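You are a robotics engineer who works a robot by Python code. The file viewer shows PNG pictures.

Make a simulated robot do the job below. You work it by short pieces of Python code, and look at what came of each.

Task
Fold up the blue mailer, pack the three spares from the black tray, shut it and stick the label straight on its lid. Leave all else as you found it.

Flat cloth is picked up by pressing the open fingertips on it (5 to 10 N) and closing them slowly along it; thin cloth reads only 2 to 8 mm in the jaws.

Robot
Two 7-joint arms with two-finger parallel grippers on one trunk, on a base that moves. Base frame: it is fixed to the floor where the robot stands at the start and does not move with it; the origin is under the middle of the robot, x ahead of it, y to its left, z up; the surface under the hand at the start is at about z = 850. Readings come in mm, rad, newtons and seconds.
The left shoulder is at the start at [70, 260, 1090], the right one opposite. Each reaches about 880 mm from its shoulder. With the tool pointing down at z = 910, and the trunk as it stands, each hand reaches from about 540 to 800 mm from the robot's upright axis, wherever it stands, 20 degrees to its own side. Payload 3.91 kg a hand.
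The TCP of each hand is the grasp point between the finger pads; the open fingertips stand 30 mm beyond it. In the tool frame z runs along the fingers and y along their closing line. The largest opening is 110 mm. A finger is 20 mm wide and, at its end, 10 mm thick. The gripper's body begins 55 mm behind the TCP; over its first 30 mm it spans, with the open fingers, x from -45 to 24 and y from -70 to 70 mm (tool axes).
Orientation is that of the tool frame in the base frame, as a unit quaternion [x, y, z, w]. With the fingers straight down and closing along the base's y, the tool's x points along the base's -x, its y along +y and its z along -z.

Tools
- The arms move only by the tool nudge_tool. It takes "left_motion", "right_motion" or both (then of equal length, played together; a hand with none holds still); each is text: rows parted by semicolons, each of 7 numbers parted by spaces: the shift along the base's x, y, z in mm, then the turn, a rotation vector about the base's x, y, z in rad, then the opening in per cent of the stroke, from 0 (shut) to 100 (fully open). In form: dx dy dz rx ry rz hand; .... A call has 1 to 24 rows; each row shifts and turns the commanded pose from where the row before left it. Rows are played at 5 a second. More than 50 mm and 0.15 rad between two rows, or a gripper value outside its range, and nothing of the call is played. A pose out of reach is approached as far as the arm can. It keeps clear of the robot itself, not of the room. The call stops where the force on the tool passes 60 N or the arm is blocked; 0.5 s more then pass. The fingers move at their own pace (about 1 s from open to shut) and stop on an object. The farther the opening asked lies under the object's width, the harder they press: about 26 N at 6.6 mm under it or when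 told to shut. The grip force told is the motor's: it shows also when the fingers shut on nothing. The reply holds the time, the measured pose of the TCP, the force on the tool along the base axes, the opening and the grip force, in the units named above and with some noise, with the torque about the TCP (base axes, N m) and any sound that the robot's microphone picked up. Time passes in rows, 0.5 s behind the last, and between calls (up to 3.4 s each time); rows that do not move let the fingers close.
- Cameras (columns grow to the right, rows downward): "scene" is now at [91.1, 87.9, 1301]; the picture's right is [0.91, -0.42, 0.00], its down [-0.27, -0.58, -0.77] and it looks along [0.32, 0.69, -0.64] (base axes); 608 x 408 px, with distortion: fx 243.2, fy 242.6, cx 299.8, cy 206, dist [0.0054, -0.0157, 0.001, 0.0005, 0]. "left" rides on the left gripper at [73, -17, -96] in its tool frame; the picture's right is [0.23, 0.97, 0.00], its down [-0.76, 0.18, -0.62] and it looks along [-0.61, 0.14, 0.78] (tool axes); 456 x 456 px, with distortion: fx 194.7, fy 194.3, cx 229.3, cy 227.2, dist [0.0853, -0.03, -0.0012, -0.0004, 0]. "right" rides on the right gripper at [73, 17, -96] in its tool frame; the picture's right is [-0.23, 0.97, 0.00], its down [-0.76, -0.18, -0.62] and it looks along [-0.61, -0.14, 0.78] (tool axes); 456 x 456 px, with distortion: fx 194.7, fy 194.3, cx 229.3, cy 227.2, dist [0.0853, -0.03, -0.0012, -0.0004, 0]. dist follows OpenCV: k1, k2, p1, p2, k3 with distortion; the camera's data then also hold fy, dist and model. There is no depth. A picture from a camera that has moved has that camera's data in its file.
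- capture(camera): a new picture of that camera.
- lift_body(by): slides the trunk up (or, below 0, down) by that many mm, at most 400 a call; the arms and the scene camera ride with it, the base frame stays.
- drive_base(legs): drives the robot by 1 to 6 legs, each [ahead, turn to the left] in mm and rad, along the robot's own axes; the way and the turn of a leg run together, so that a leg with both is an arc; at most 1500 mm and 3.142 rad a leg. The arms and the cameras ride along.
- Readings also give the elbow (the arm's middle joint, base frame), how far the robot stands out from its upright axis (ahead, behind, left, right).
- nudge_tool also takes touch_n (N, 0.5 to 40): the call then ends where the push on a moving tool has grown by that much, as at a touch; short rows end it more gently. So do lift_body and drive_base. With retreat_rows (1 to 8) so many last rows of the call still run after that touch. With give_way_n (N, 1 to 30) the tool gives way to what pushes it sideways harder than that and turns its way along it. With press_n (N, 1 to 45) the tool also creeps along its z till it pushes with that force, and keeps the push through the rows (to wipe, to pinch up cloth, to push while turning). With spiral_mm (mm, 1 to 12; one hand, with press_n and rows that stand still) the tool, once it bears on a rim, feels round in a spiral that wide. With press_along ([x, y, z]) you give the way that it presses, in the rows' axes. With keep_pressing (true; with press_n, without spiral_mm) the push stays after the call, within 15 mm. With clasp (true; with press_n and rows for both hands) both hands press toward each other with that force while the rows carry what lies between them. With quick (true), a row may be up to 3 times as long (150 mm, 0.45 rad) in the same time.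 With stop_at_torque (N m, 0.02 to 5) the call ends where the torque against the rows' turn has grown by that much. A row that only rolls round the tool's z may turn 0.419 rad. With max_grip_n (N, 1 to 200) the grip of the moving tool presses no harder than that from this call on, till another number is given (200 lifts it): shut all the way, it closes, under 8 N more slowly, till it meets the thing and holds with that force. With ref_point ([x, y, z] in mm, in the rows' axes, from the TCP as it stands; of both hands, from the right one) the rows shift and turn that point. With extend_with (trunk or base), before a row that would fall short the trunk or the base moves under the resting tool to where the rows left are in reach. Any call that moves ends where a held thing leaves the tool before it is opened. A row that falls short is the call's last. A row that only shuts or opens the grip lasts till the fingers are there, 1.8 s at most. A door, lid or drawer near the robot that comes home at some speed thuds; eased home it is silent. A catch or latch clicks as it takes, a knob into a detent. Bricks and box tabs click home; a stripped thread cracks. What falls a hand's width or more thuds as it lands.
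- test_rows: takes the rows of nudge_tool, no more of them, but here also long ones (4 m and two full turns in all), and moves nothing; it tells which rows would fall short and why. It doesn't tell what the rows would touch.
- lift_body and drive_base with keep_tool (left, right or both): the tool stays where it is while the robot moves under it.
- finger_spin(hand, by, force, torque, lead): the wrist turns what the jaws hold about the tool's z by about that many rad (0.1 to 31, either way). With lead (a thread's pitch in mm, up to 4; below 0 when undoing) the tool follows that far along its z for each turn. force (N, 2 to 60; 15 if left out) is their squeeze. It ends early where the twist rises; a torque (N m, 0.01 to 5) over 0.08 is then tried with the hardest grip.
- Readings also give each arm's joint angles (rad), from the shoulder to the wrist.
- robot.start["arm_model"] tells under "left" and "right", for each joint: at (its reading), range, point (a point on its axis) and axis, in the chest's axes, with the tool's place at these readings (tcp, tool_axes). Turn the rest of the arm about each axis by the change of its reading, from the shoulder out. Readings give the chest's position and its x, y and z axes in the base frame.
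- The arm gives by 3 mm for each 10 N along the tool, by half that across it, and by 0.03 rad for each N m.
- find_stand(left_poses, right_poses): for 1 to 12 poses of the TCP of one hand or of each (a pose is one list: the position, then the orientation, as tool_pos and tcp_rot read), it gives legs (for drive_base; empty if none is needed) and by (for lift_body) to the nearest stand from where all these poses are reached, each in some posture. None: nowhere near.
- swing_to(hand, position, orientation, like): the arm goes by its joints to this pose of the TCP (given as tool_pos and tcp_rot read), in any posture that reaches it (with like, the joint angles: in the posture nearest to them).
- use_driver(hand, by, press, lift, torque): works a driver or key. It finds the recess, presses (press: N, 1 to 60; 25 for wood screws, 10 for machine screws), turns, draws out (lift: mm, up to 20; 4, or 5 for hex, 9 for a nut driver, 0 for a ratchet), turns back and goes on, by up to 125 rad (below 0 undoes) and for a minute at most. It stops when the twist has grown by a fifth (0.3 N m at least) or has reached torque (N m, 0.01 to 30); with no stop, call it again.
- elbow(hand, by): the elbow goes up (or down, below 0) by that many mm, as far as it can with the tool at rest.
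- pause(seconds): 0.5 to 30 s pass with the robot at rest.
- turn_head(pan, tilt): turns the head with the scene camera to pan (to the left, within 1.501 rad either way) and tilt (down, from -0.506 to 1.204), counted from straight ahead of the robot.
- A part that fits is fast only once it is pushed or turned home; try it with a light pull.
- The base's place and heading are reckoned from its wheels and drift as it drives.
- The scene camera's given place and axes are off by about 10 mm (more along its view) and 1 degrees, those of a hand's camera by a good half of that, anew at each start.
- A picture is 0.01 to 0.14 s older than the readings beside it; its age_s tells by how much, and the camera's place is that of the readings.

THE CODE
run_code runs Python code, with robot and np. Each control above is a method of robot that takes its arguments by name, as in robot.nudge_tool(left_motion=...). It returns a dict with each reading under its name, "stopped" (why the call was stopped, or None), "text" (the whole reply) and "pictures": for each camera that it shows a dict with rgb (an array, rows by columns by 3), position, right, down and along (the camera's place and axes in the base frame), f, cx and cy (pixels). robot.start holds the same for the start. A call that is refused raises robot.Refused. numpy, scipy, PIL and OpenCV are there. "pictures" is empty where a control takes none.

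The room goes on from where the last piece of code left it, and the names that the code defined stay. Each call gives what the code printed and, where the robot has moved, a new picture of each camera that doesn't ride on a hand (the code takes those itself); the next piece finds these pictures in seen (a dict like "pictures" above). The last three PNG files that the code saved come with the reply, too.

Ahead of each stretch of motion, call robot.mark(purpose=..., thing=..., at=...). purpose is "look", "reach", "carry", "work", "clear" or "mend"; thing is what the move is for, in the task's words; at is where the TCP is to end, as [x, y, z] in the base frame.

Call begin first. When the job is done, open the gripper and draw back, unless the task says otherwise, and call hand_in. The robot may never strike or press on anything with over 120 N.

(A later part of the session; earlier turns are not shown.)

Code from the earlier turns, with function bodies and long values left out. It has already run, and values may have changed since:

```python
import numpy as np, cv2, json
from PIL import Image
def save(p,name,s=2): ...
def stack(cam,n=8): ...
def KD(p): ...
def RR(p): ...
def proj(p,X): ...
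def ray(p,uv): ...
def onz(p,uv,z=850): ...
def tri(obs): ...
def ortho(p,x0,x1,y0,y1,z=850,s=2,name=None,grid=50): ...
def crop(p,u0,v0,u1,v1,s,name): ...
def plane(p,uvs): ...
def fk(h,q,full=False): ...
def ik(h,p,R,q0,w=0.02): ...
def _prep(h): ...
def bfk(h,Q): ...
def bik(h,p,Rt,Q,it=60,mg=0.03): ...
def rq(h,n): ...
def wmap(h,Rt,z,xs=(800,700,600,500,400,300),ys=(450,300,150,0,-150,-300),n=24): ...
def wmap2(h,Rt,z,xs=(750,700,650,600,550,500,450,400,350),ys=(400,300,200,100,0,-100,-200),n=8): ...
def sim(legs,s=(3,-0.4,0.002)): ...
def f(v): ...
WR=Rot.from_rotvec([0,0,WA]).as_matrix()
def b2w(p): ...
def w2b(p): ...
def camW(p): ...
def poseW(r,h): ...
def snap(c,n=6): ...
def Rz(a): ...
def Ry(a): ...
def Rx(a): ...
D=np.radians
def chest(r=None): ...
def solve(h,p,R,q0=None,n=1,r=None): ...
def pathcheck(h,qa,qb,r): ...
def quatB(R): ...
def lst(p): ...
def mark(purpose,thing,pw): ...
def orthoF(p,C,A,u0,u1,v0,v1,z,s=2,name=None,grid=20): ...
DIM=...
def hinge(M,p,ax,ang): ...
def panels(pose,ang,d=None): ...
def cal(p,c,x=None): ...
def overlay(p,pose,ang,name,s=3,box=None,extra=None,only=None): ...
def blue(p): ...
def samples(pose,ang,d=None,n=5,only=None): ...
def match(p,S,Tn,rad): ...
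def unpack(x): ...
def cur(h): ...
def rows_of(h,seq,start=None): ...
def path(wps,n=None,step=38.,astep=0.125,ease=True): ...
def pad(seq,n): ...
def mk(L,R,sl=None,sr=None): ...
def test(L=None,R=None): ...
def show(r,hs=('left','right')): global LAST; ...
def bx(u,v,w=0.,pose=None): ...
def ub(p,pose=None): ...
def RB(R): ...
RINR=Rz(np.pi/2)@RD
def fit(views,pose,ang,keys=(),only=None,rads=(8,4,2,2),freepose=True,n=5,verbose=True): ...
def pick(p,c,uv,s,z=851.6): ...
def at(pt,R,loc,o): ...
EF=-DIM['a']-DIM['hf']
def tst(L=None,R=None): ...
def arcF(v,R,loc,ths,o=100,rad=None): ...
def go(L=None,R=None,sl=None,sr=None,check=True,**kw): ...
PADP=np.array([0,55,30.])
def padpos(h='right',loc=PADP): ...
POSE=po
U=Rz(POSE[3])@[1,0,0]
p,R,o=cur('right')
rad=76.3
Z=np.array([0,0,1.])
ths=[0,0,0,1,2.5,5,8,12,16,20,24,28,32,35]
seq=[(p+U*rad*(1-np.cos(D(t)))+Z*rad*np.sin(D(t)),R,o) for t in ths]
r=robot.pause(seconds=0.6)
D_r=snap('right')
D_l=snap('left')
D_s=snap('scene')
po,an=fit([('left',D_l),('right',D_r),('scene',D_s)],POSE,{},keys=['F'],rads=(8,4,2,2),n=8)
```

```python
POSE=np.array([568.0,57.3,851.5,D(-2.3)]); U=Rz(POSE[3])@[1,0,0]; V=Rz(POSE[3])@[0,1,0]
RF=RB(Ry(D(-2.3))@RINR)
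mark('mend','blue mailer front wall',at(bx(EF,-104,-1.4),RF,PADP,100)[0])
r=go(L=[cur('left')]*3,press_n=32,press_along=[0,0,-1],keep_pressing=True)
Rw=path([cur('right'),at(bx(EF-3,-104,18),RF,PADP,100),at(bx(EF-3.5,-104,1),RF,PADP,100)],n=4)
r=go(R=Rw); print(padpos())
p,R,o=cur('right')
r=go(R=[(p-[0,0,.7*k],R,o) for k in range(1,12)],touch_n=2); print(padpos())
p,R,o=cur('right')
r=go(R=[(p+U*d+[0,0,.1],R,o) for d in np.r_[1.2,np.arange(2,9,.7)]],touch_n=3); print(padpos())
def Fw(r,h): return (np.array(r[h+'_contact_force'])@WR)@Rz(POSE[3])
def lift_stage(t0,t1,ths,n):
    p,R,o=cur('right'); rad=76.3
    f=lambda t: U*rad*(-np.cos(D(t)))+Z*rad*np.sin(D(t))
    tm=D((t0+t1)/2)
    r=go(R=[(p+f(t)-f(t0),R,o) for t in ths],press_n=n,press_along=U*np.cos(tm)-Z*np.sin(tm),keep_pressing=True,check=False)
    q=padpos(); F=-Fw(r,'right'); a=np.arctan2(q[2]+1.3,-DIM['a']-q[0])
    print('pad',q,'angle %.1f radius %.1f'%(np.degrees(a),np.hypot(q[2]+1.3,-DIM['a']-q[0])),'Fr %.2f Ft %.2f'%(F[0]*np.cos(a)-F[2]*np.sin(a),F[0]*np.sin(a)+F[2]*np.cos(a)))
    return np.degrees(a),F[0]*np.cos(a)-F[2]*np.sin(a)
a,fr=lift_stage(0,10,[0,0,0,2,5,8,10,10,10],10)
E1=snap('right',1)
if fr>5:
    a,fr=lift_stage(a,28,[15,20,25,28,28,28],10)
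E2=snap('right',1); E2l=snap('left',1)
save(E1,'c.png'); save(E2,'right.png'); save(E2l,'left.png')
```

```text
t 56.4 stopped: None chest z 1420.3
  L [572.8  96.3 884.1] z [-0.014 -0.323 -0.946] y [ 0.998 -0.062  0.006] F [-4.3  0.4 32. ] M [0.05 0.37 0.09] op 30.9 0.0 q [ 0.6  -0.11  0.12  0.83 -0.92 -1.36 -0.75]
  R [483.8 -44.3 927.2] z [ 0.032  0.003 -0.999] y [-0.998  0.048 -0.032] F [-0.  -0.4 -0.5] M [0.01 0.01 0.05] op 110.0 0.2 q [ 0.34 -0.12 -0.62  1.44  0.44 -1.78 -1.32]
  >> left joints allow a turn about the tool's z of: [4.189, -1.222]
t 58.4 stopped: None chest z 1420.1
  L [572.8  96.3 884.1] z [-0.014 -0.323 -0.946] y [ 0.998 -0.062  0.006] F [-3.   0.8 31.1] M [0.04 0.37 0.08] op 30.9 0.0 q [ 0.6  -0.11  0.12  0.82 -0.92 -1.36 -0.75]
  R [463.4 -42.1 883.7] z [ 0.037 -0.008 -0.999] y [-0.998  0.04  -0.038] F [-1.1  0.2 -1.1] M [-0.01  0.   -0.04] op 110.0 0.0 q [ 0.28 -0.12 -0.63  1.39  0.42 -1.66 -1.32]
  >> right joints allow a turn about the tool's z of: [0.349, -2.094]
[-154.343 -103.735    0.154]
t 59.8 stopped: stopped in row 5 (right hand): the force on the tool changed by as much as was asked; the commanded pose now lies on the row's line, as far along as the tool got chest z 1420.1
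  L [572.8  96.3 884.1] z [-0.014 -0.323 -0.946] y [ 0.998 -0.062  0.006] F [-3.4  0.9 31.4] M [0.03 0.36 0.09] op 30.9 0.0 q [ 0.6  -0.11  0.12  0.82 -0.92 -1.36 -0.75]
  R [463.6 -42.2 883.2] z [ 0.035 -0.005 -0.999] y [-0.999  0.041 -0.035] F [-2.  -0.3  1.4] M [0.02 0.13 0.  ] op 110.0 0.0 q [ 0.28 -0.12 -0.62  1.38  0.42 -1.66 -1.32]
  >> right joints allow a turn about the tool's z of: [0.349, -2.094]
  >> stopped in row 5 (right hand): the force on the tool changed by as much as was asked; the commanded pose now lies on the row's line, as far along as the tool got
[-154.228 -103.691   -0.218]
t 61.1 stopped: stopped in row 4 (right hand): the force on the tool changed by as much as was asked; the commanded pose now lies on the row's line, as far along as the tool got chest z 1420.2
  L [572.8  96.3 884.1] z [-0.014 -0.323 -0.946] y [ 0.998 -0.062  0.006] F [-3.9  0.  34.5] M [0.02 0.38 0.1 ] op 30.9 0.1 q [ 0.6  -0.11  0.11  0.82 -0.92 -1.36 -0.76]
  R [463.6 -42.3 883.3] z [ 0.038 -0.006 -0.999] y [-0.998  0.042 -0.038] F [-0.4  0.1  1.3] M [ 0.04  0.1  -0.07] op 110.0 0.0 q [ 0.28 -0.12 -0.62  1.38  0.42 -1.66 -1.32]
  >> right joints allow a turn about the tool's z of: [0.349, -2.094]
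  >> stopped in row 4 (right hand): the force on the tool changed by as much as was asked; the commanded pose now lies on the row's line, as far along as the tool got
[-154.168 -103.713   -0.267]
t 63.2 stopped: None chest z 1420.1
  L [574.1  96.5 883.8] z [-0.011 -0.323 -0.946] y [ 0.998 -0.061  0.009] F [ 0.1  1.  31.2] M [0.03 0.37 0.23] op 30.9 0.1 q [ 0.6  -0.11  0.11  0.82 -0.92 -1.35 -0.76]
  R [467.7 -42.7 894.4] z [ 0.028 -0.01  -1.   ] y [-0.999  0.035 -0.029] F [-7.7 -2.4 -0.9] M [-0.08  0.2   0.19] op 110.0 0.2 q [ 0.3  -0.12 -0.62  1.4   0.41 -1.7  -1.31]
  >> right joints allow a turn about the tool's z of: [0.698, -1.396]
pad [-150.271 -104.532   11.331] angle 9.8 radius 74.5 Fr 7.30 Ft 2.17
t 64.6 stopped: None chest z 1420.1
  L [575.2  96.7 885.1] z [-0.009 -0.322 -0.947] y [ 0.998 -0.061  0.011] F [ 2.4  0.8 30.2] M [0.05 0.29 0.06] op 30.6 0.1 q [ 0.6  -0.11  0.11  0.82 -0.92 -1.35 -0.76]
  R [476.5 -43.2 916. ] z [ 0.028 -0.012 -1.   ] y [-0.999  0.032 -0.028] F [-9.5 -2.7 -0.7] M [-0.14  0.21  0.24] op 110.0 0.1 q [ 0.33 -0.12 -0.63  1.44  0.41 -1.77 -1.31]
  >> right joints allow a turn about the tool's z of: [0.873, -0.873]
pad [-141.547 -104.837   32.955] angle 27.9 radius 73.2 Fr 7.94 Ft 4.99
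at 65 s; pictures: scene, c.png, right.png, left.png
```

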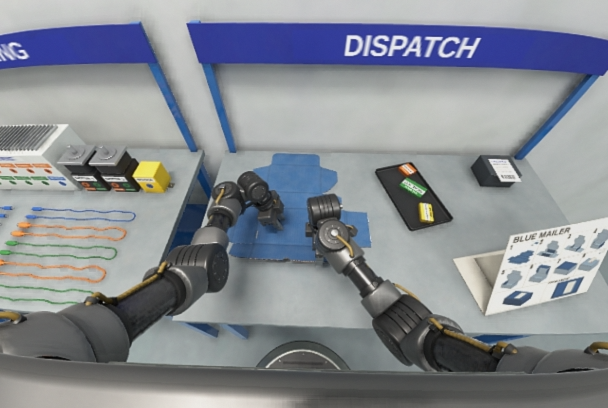

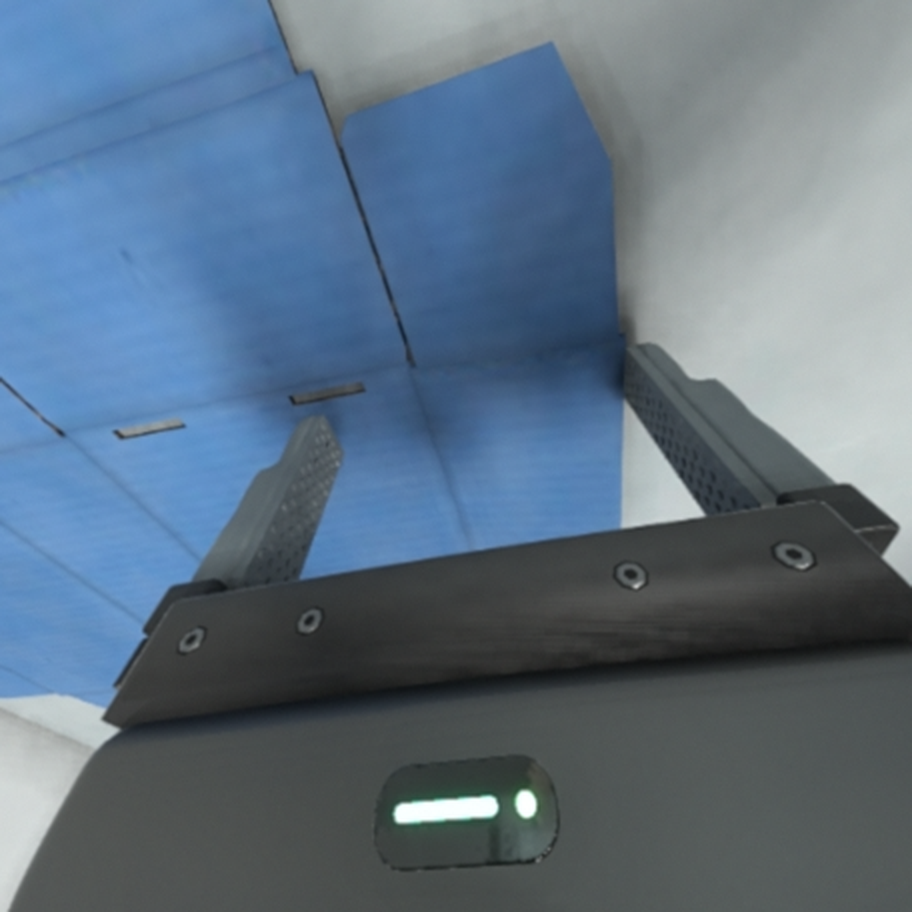

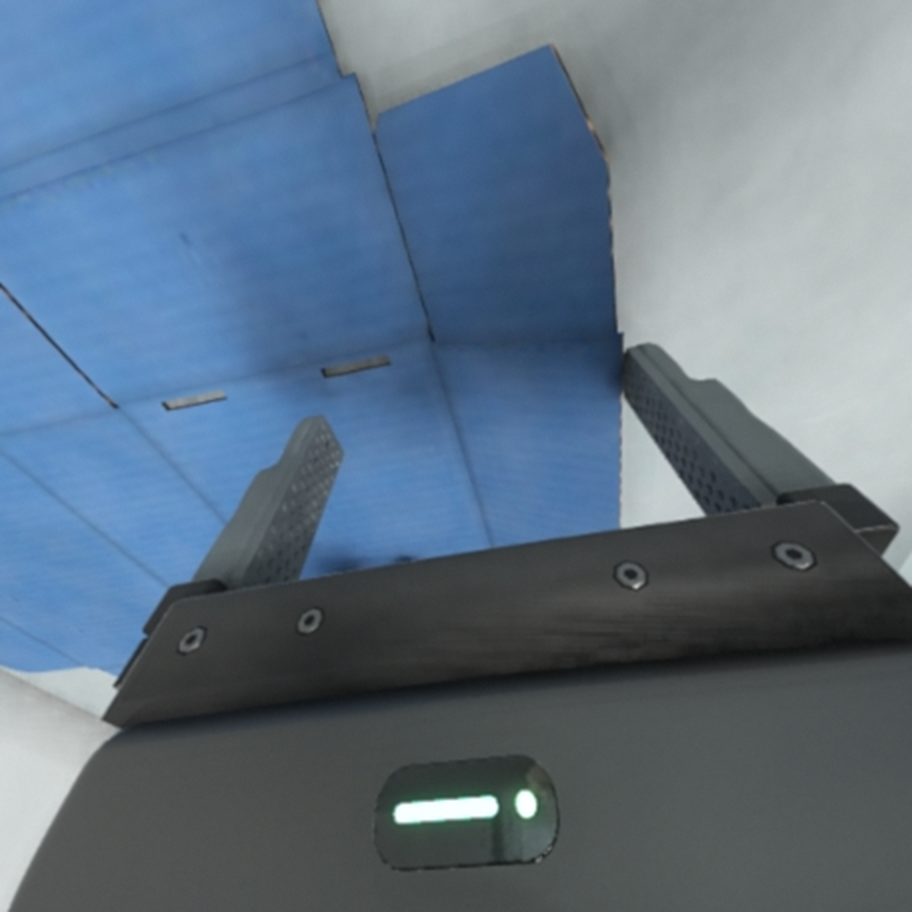

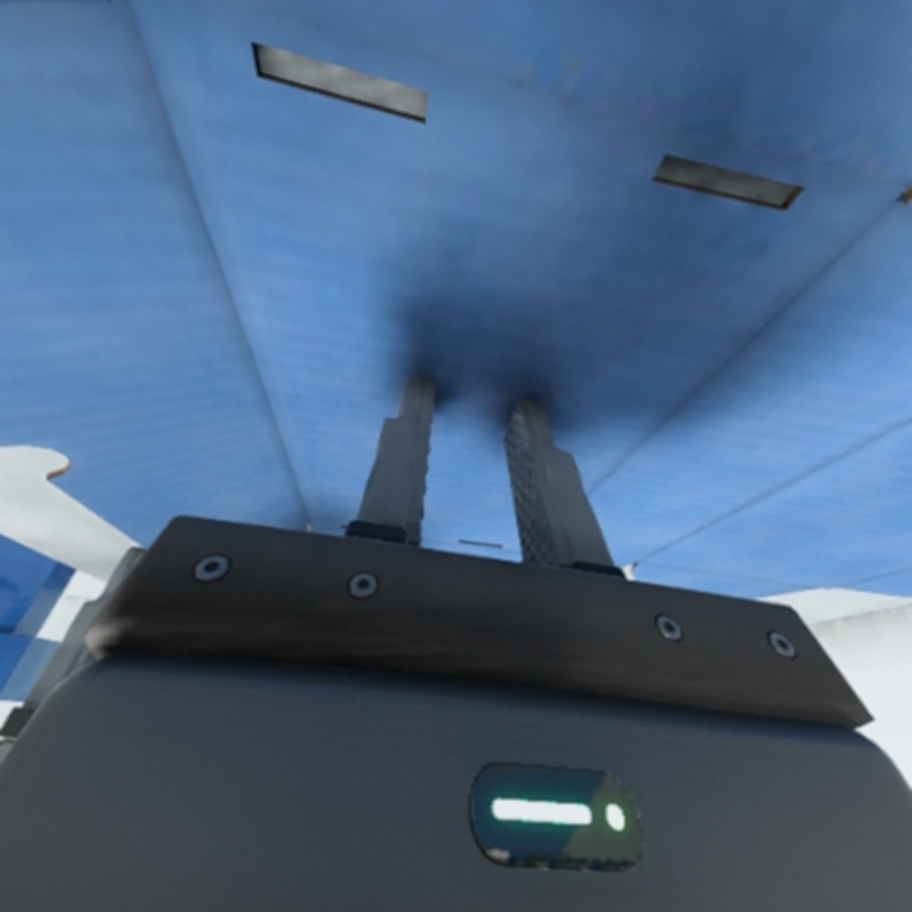

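```python
mark('work','blue mailer front wall',at(bx(-70,-104,75),RF,PADP,100)[0])
r=robot.pause(seconds=0.5); show(r)
a,fr=lift_stage(28,50,[28,32,38,44,50,50,50],13)
if fr>5: a,fr=lift_stage(a,75,[56,62,68,75,75,75],13)
E2=snap('right',1); E2l=snap('left',1)
save(E2,'right.png'); save(E2l,'left.png')
```

```text
t 65.1 stopped: None chest z 1420.1
  L [575.2  96.7 885.2] z [-0.009 -0.322 -0.947] y [ 0.998 -0.061  0.011] F [ 2.9  1.8 29.9] M [0.07 0.33 0.12] op 30.6 0.1 q [ 0.6  -0.11  0.11  0.82 -0.92 -1.35 -0.76]
  R [476.7 -43.2 915.9] z [ 0.023 -0.008 -1.   ] y [-0.999  0.032 -0.023] F [-10.2  -3.6   1.1] M [-0.14  0.35  0.2 ] op 110.0 0.0 q [ 0.33 -0.12 -0.62  1.43  0.41 -1.77 -1.31]
t 67.1 stopped: None chest z 1420.1
  L [575.6  97.1 885.1] z [-0.012 -0.322 -0.947] y [ 0.998 -0.062  0.008] F [ 0.4  1.2 33.1] M [0.07 0.36 0.15] op 30.1 0.0 q [ 0.6  -0.11  0.11  0.82 -0.92 -1.35 -0.76]
  R [508.9 -43.7 931.7] z [ 0.038 -0.003 -0.999] y [-0.998  0.041 -0.038] F [-0.  -0.3 -0.4] M [-0.01 -0.05  0.  ] op 110.0 0.1 q [ 0.4  -0.14 -0.57  1.37  0.39 -1.76 -1.32]
  >> right joints allow a turn about the tool's z of: [0.873, -0.349]
pad [-108.793 -103.287   48.11 ] angle 57.1 radius 58.8 Fr -0.34 Ft 0.21
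at 67 s; pictures: scene, right.png, left.png
```

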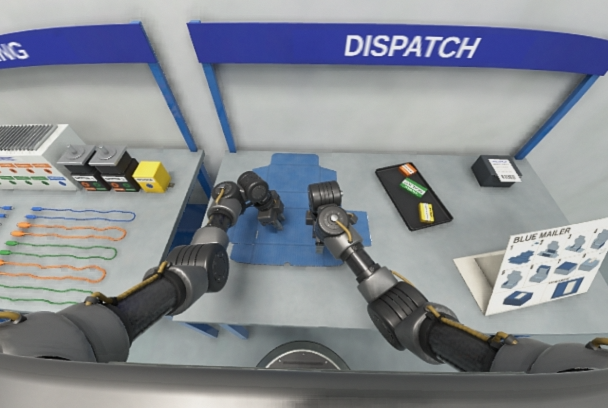

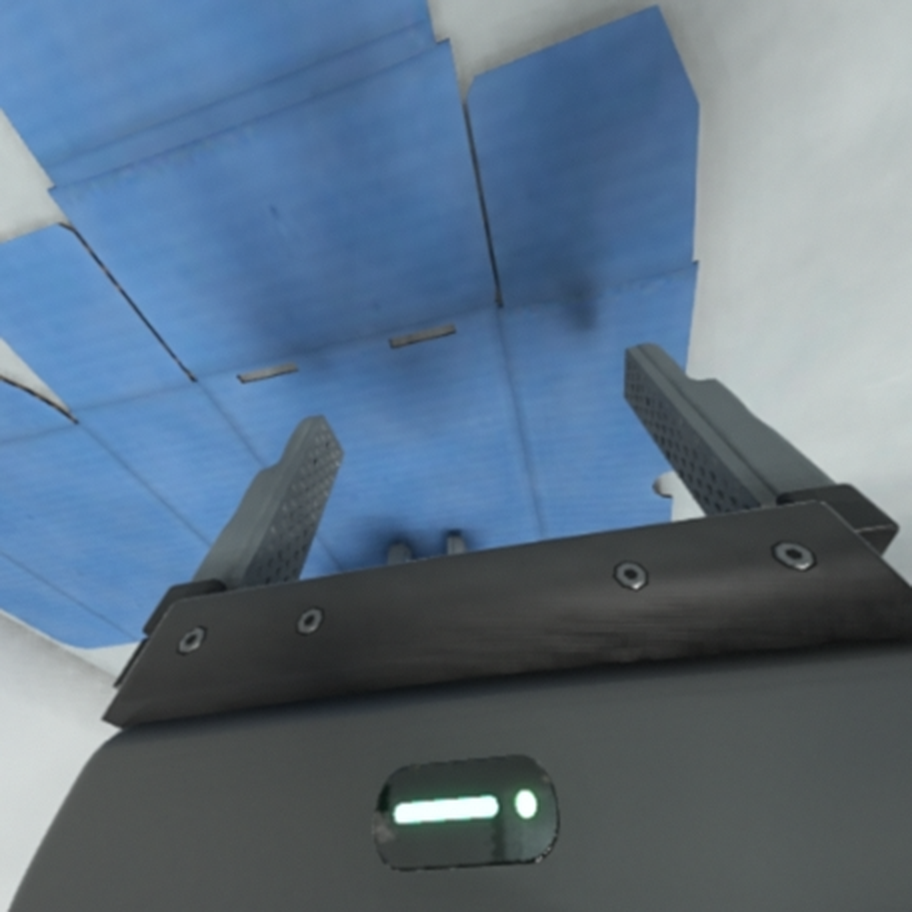

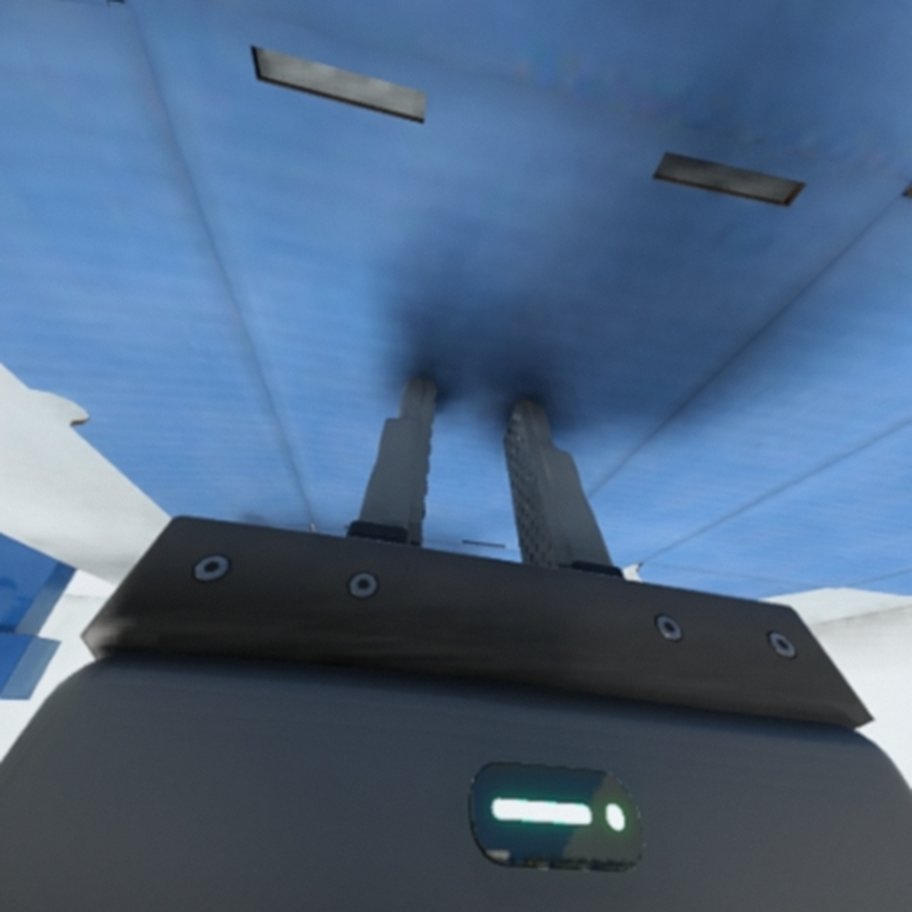

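```python
E_r=snap('right'); E_l=snap('left'); E_s=snap('scene')
g=POSE.copy(); g[0]+=4; g[3]+=D(1.3)
po,an=fit([('left',E_l),('right',E_r),('scene',E_s)],g,{'F':10},keys=['F'],rads=(8,4,2,2),n=8)
overlay(cal(E_r,'right'),po,an,'right.png',2); overlay(cal(E_l,'left'),po,an,'left.png',2)
```

```text
fit [20, 40, 104] rms 0.61 [573.1  58.  851.5] yaw -0.60 {'F': 7.8}
at 67 s; pictures: right.png, left.png
```

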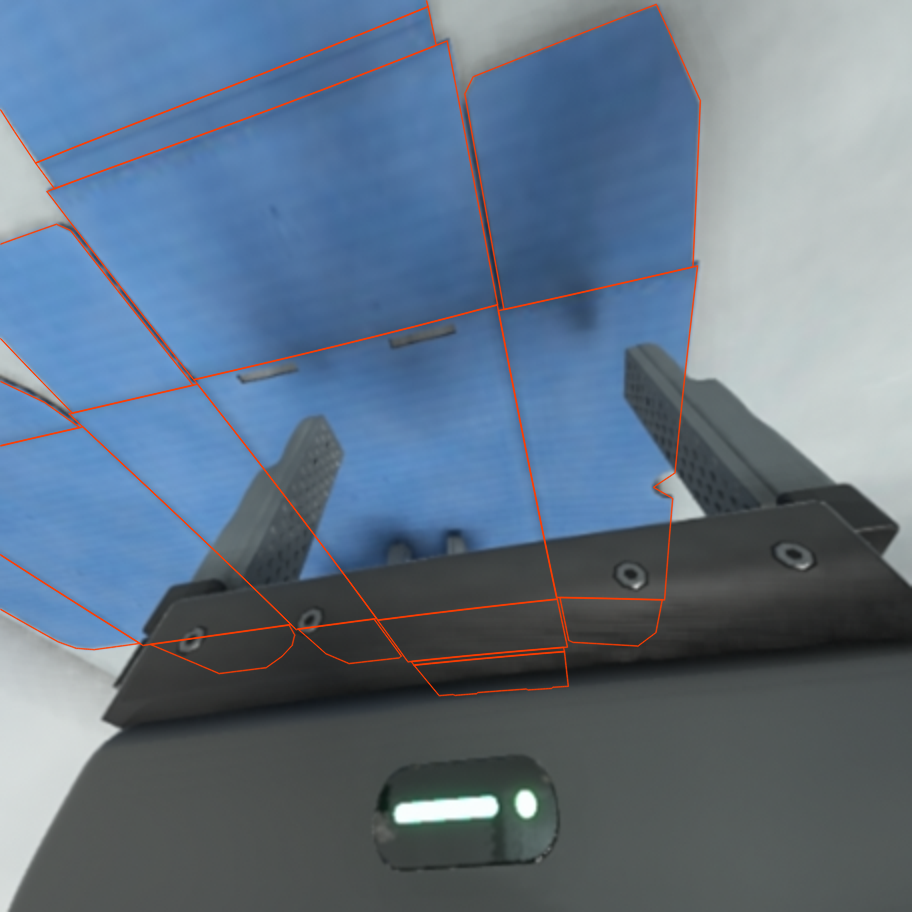

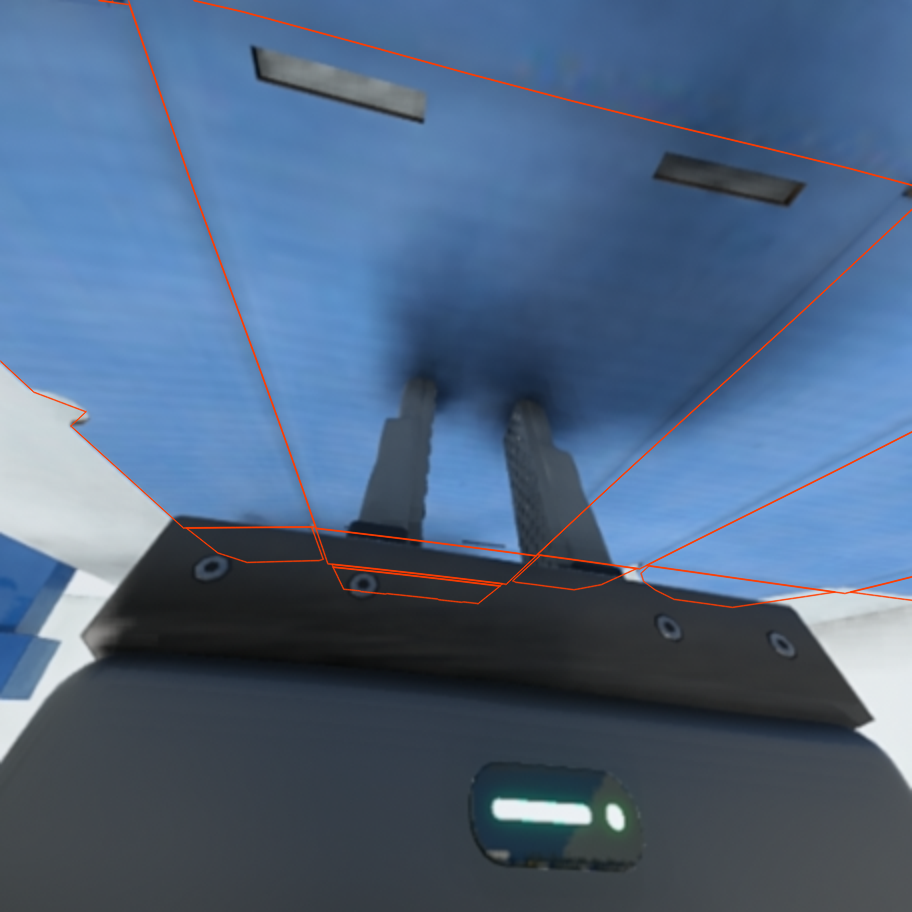

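```python
POSE=po.copy(); POSE[0]-=0.5; U=Rz(POSE[3])@[1,0,0]; V=Rz(POSE[3])@[0,1,0]
RS=RB(Ry(D(-35))@RINR); aa=DIM['a']
def polF(r_,al,v=-95,R=None,o=100): return at(bx(-aa-r_*np.cos(D(al)),v,r_*np.sin(D(al))),RS if R is None else R,PADP,o)
Rw=path([cur('right'),at(bx(-158,-98,40),RB(Ry(D(-24))@RINR),PADP,100),at(bx(-162,-95,12),RS,PADP,100),at(bx(-158,-95,5.5),RS,PADP,100)],n=8)
arc=[polF(r_,al) for r_,al in((76,4),(71,4.5),(68,8),(66,14),(65,22),(64,32),(63,44),(63,56),(63,68),(63,80),(63,91),(63,100),(63,107),(63,110.5),(63,110.5),(63,110.5))]
print(tst(R=Rw+arc))
mark('reach','blue mailer front wall',Rw[-1][0])
r=go(R=Rw); print(padpos())
E_r=snap('right',3); overlay(cal(E_r,'right'),POSE,{'F':9.5},'right.png',3,box=(150,60,456,300))
```

```text
every row is in reach
t 69.2 stopped: None chest z 1419.4
  L [575.6  97.  885.1] z [-0.015 -0.321 -0.947] y [ 0.998 -0.064  0.006] F [-0.7  1.9 33.2] M [0.05 0.36 0.1 ] op 30.1 0.0 q [ 0.6  -0.11  0.11  0.82 -0.92 -1.35 -0.76]
  R [439.9 -36.6 912.1] z [ 0.576 -0.007 -0.818] y [-0.817  0.006 -0.576] F [-0.5  0.5  0.2] M [-0.01  0.01 -0.01] op 110.0 0.1 q [ 0.54  0.25 -1.56  1.71  0.61 -1.44 -0.6 ]
  >> right joints allow a turn about the tool's z of: [2.793, -5.061]
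[-159.338  -96.179    4.399]
at 69 s; pictures: scene, right.png
```

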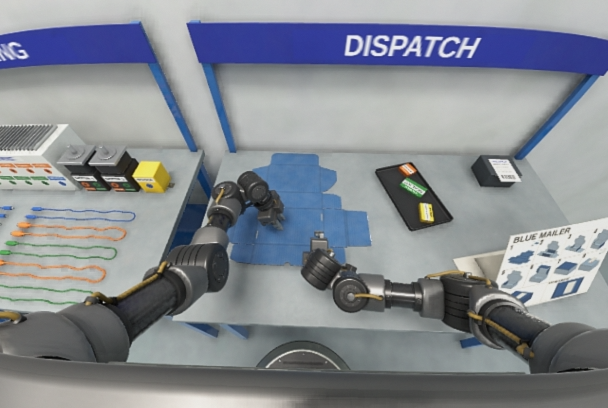

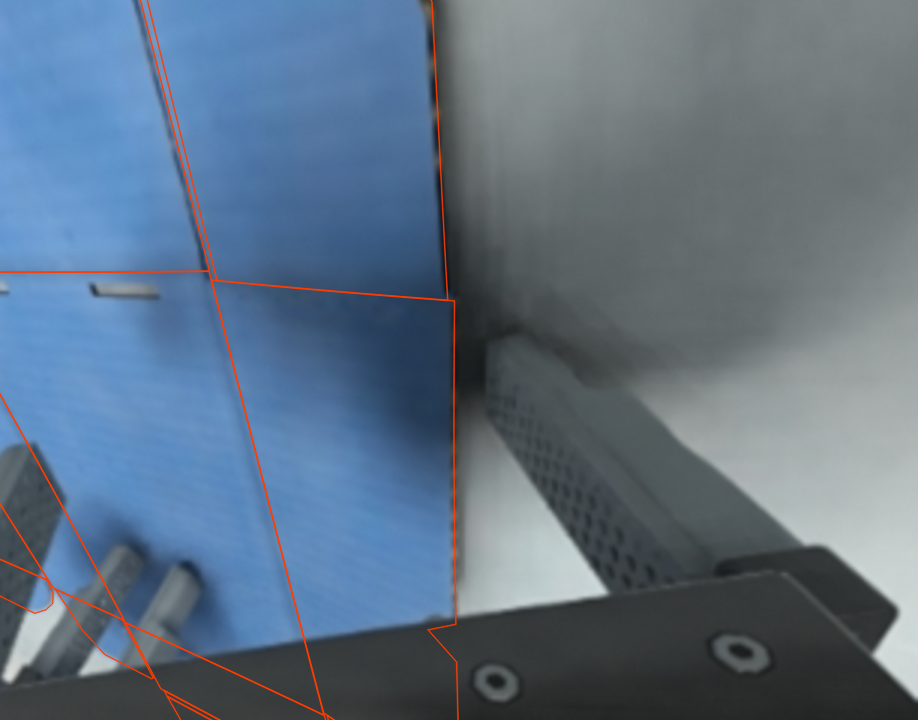

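```python
mark('work','blue mailer front wall',arc[-1][0])
r=go(R=arc); q=padpos(); print(q, b2w(r['right_elbow']))
F=-Fw(r,'right'); al=np.arctan2(q[2],-aa-q[0]); print('alpha',np.degrees(al),'Ft',F[0]*np.sin(al)+F[2]*np.cos(al),'Fr',F[0]*np.cos(al)-F[2]*np.sin(al))
E_r=snap('right',3); E_l=snap('left',3); E_s=snap('scene',3)
overlay(cal(E_r,'right'),POSE,{'F':112},'right.png',2); overlay(cal(E_l,'left'),POSE,{'F':112},'left.png',2)
```

```text
t 72.5 stopped: None chest z 1419.4
  L [575.7  97.  885.1] z [-0.012 -0.322 -0.947] y [ 0.998 -0.063  0.008] F [ 1.9 -0.6 30.6] M [0.05 0.32 0.09] op 30.1 0.0 q [ 0.6  -0.11  0.11  0.82 -0.92 -1.35 -0.76]
  R [545.6 -35.1 968.3] z [ 0.569 -0.004 -0.822] y [-0.822  0.011 -0.569] F [-3.8  1.1 -0.9] M [0.08 0.21 0.  ] op 110.0 0.0 q [ 0.48  0.12 -1.04  1.59  0.35 -1.42 -0.87]
  >> right joints allow a turn about the tool's z of: [1.571, -4.712]
[-54.165 -93.21   60.83 ] [ 254.522 -278.163 1090.5  ]
alpha 110.43350954335823 Ft 3.2180688429211637 Fr -2.1593642988618083
at 73 s; pictures: scene, right.png, left.png
```

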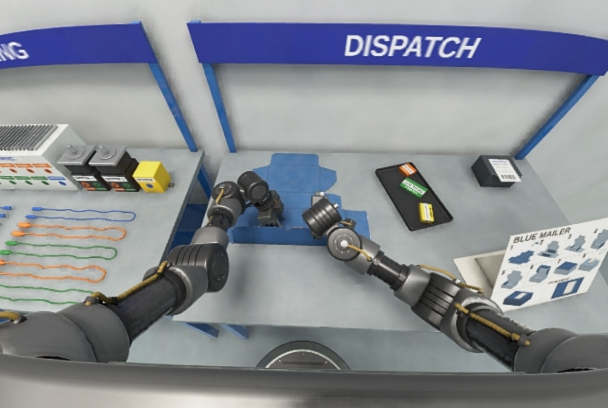

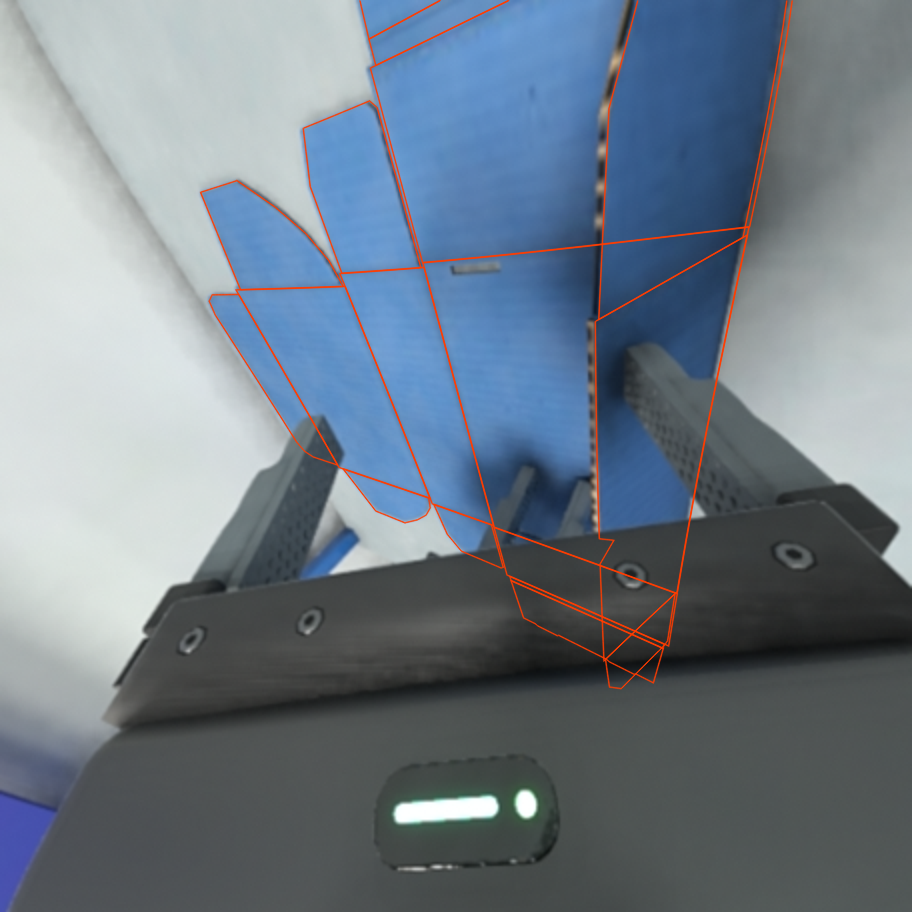

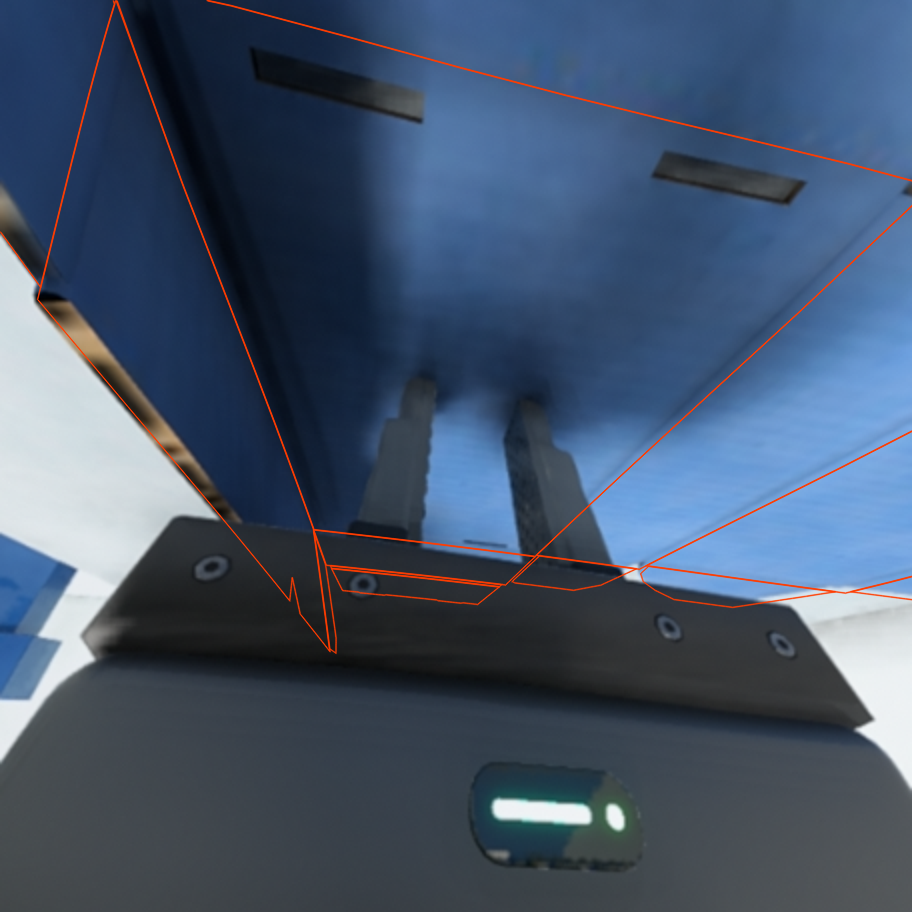

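```python
RV=RB(RINR)
Rw=path([cur('right'),polF(62,88,R=RB(Ry(D(-24))@RINR),o=85),at(bx(-aa-24,-95,44),RB(Ry(D(-10))@RINR),(0,33,30),60),(bx(-aa,-95,42),RV,42)],n=8)
mark('reach','blue mailer front wall',Rw[-1][0])
r=go(R=Rw)
E_r=snap('right',4); E_l=snap('left',4); E_s=snap('scene',4)
def multi(p,c,pose,ang,key,vals,panel,name,s=2,box=None,edges=None):
    ex=[]; cols=[(255,0,0),(255,255,0),(0,255,0),(0,255,255),(255,0,255),(255,255,255)]
    for v,col in zip(vals,cols):
        for pn in panel:
            X=panels(pose,{**ang,key:v})[pn][1]
            ex+=[(X[i],X[(i+1)%len(X)],col) for i in (edges or range(len(X)))]
    overlay(cal(p,c),None,None,name,s,box,extra=ex)
multi(E_r,'right',POSE,{},'F',[80,90,100],['F','eFr'],'right.png'); multi(E_l,'left',POSE,{},'F',[80,90,100],['F','eFl'],'left.png')
```

```text
Traceback (most recent call last):
  File "code33", line 5, in <module>
    r=go(R=Rw)
  File "code24", line 5, in go
    if 'fall short' in t: raise RuntimeError('not moved: '+t)
                          ^^^^^^^^^^^^^^^^^^^^^^^^^^^^^^^^^^^
RuntimeError: not moved: right hand would fall short: row 7, 8 (row 7: the arm would meet the robot's body; short by 8.0 mm and 0.035 rad; another posture of the arm reaches the last pose; with extend_with the robot looks for a place from which the rows are in reach)
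at 73 s; pictures: scene
```

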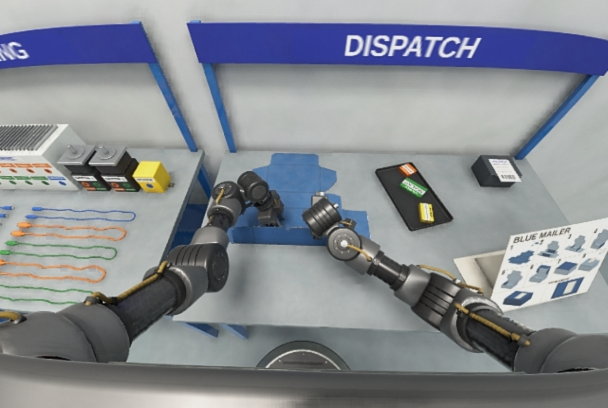

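```python
def multi(p,c,pose,ang,key,vals,panel,name,s=2,box=None,edges=None):
    ex=[]; cols=[(255,0,0),(255,255,0),(0,255,0),(0,255,255),(255,0,255),(255,255,255)]
    for v,col in zip(vals,cols):
        for pn in panel:
            X=panels(pose,{**ang,key:v})[pn][1]
            ex+=[(X[i],X[(i+1)%len(X)],col) for i in (edges or range(len(X)))]
    overlay(cal(p,c),None,None,name,s,box,extra=ex)
Rw=path([cur('right'),polF(62,88,v=-100,R=RB(Ry(D(-24))@RINR),o=85),at(bx(-aa-24,-105,44),RB(Ry(D(-12))@RINR),(0,33,30),60),(bx(-aa-3,-106,44),RB(Ry(D(-4))@RINR),45)],n=8)
mark('reach','blue mailer front wall',Rw[-1][0])
r=go(R=Rw)
E_r=snap('right',4); E_l=snap('left',4); E_s=snap('scene',4)
multi(E_r,'right',POSE,{},'F',[80,90,100],['F','eFr'],'right.png'); multi(E_l,'left',POSE,{},'F',[80,90,100],['F','eFl'],'left.png')
```

```text
t 74.8 stopped: None chest z 1419.4
  L [575.8  96.9 885.1] z [-0.012 -0.322 -0.947] y [ 0.998 -0.063  0.008] F [ 1.   0.9 33. ] M [0.09 0.36 0.12] op 30.1 0.0 q [ 0.6  -0.11  0.11  0.82 -0.92 -1.35 -0.76]
  R [490.9 -47.  896.4] z [ 0.076 -0.003 -0.997] y [-0.997  0.009 -0.076] F [-0.8  0.6  1.2] M [-0.01  0.01  0.02] op 49.5 0.3 q [ 0.31 -0.13 -0.53  1.38  0.15 -1.65 -1.17]
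  >> right joints allow a turn about the tool's z of: [0.524, -3.316]
at 75 s; pictures: scene, right.png, left.png
```

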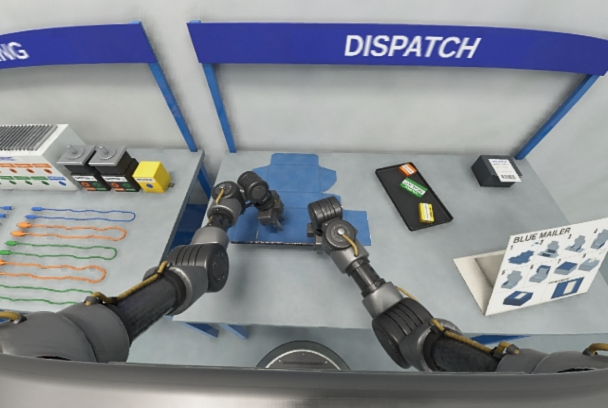

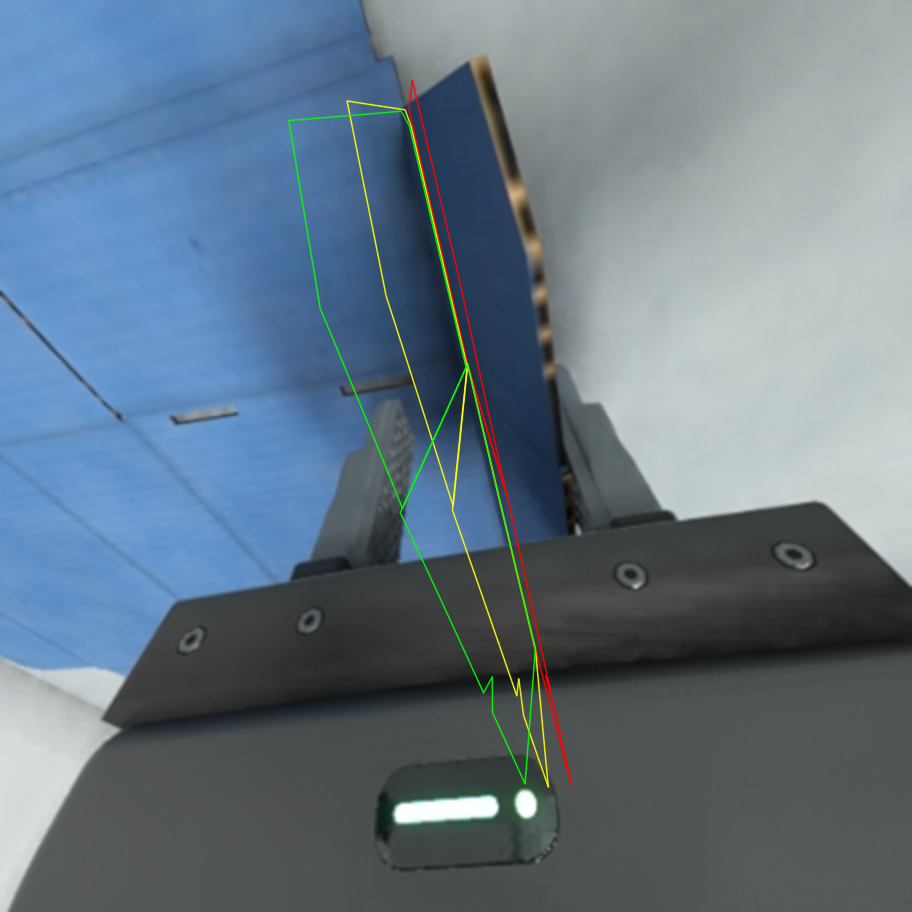

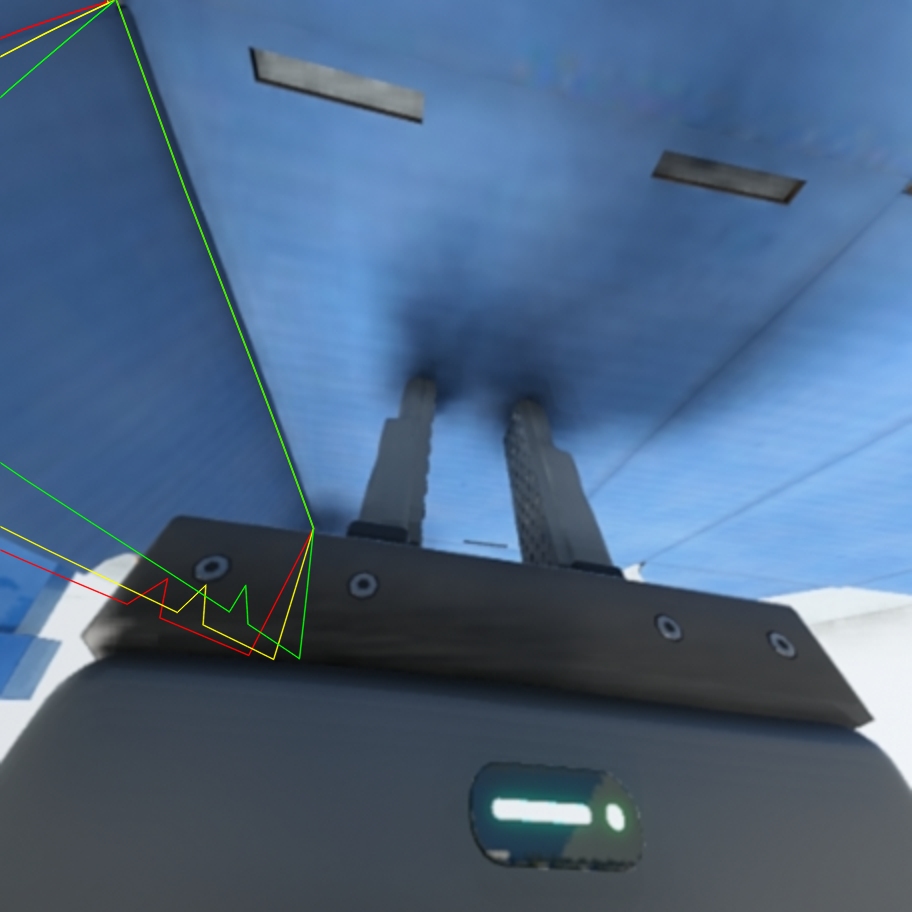

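```python
r=robot.pause(seconds=2.0); show(r)
E_r2=snap('right',4)
def angle_from(p,c,uv,s,key,panel,idx,ang,rng_):
    q=cal(p,c); uv=(np.array(uv,float)+.5)/s-.5
    e=[np.linalg.norm(proj(q,panels(POSE,{**ang,key:v})[panel][1][idx])[0]-uv) for v in rng_]
    i=int(np.argmin(e)); return rng_[i],round(e[i],1)
print(angle_from(E_r,'right',[480,60],2,'F','eFr',3,{},np.arange(40,120,.5)))
T,R,_=cur('right'); print('near pad at top',ub(T+R@[0,24.7,-28]))
a_=np.hstack([E_r['rgb'][10:280,190:320],E_r2['rgb'][10:280,190:320]]); Image.fromarray(a_).resize((a_.shape[1]*4,a_.shape[0]*4),Image.BICUBIC).save('c.png')
```

```text
t 76.8 stopped: None chest z 1419.4
  L [575.8  96.9 885.1] z [-0.012 -0.322 -0.947] y [ 0.998 -0.063  0.008] F [ 1.   0.2 31.9] M [0.06 0.35 0.05] op 30.2 0.1 q [ 0.6  -0.11  0.11  0.82 -0.92 -1.35 -0.76]
  R [491.1 -47.1 896.5] z [ 0.077 -0.004 -0.997] y [-0.997  0.009 -0.077] F [-1.8  0.4 -0.5] M [ 0.03 -0.02 -0.02] op 49.5 0.2 q [ 0.31 -0.12 -0.53  1.38  0.16 -1.65 -1.17]
(np.float64(70.0), np.float64(1.0))
near pad at top [-107.169 -105.871   71.022]
at 77 s; pictures: scene, c.png
```

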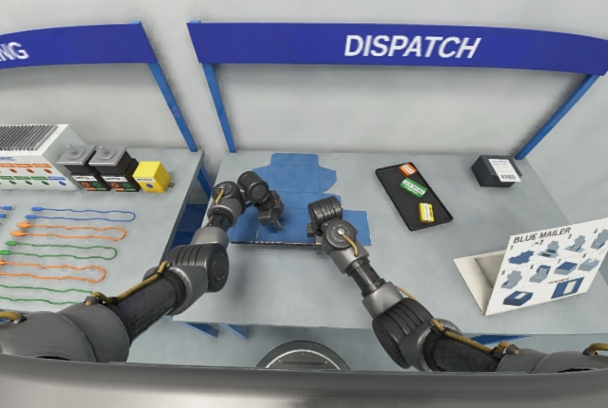

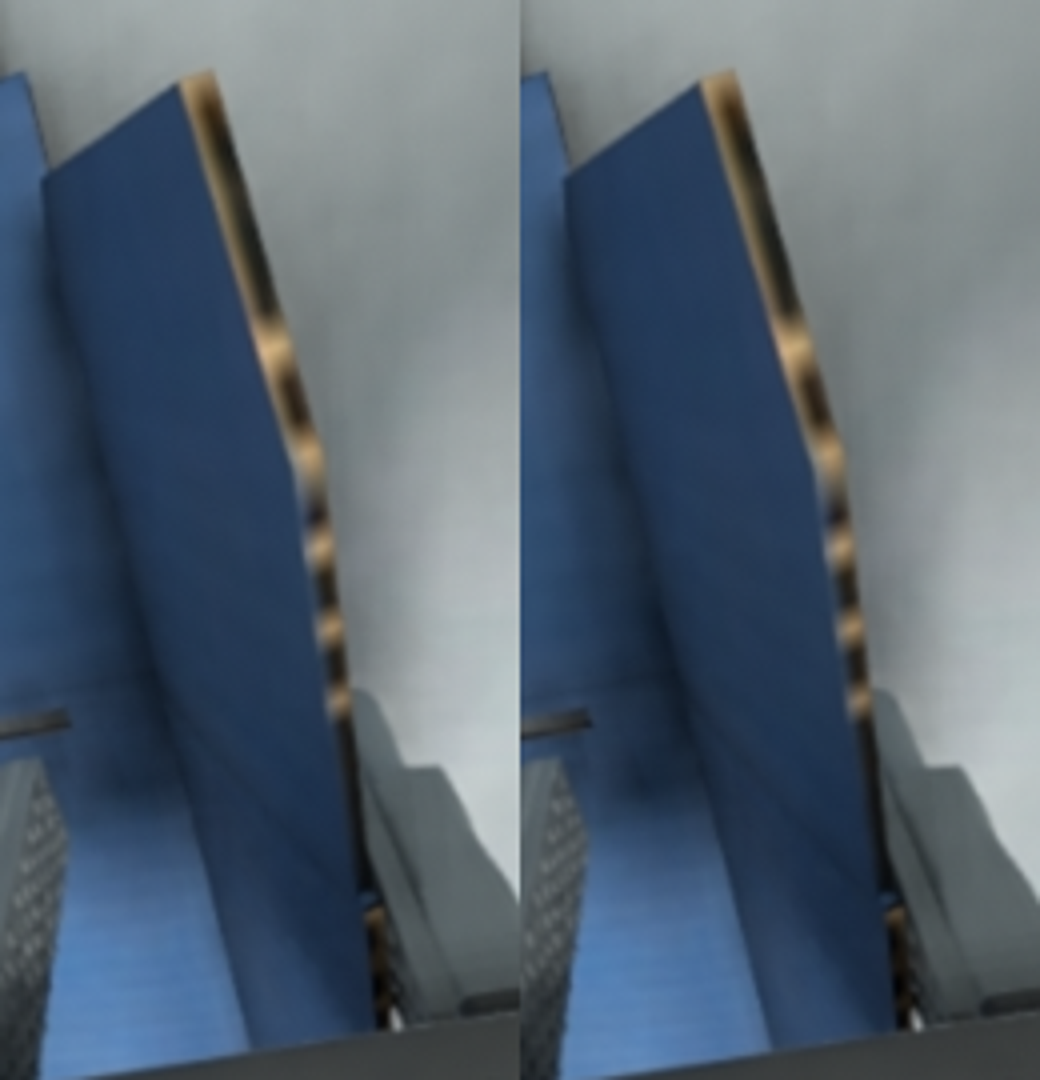

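```python
p,R,o=cur('right'); mark('look','blue mailer front wall',p)
def wallang(pic,c='right'):
    return fit([(c,pic)],POSE,{'F':60},keys=['F'],freepose=False,only=['F','eFr'],rads=(30,10,4,2),n=8)
ims=[]
for o in (72,100):
    r=go(R=[(p,R,o)]*6); ims.append(snap('right',3))
multi(ims[0],'right',POSE,{},'F',[40,50,60,70],['eFr'],'c.png',edges=[2,3,4]); multi(ims[1],'right',POSE,{},'F',[30,40,50,60],['eFr'],'right.png',edges=[2,3,4])
```

```text
t 78.3 stopped: None chest z 1419.4
  L [575.8  96.9 885.1] z [-0.012 -0.322 -0.947] y [ 0.998 -0.063  0.008] F [ 1.1  1.6 31.6] M [0.03 0.36 0.09] op 30.2 0.0 q [ 0.6  -0.11  0.11  0.82 -0.92 -1.35 -0.76]
  R [491.9 -47.  895.4] z [ 0.08  -0.002 -0.997] y [-0.997  0.009 -0.08 ] F [-0.9 -0.3  0.4] M [-0.01 -0.03  0.01] op 79.4 0.0 q [ 0.31 -0.12 -0.53  1.38  0.16 -1.65 -1.17]
  >> right joints allow a turn about the tool's z of: [0.524, -3.316]
t 79.6 stopped: None chest z 1419.4
  L [575.8  96.9 885.1] z [-0.012 -0.322 -0.947] y [ 0.998 -0.063  0.008] F [ 0.5  0.8 31.4] M [0.06 0.32 0.07] op 30.2 0.0 q [ 0.6  -0.11  0.11  0.82 -0.92 -1.35 -0.76]
  R [491.  -46.6 896.3] z [ 0.073 -0.002 -0.997] y [-0.997  0.009 -0.073] F [-0.3  0.4  0.1] M [-0.   -0.01 -0.01] op 110.0 0.0 q [ 0.31 -0.12 -0.53  1.38  0.15 -1.65 -1.17]
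  >> right joints allow a turn about the tool's z of: [0.698, -3.316]
at 80 s; pictures: scene, c.png, right.png
```

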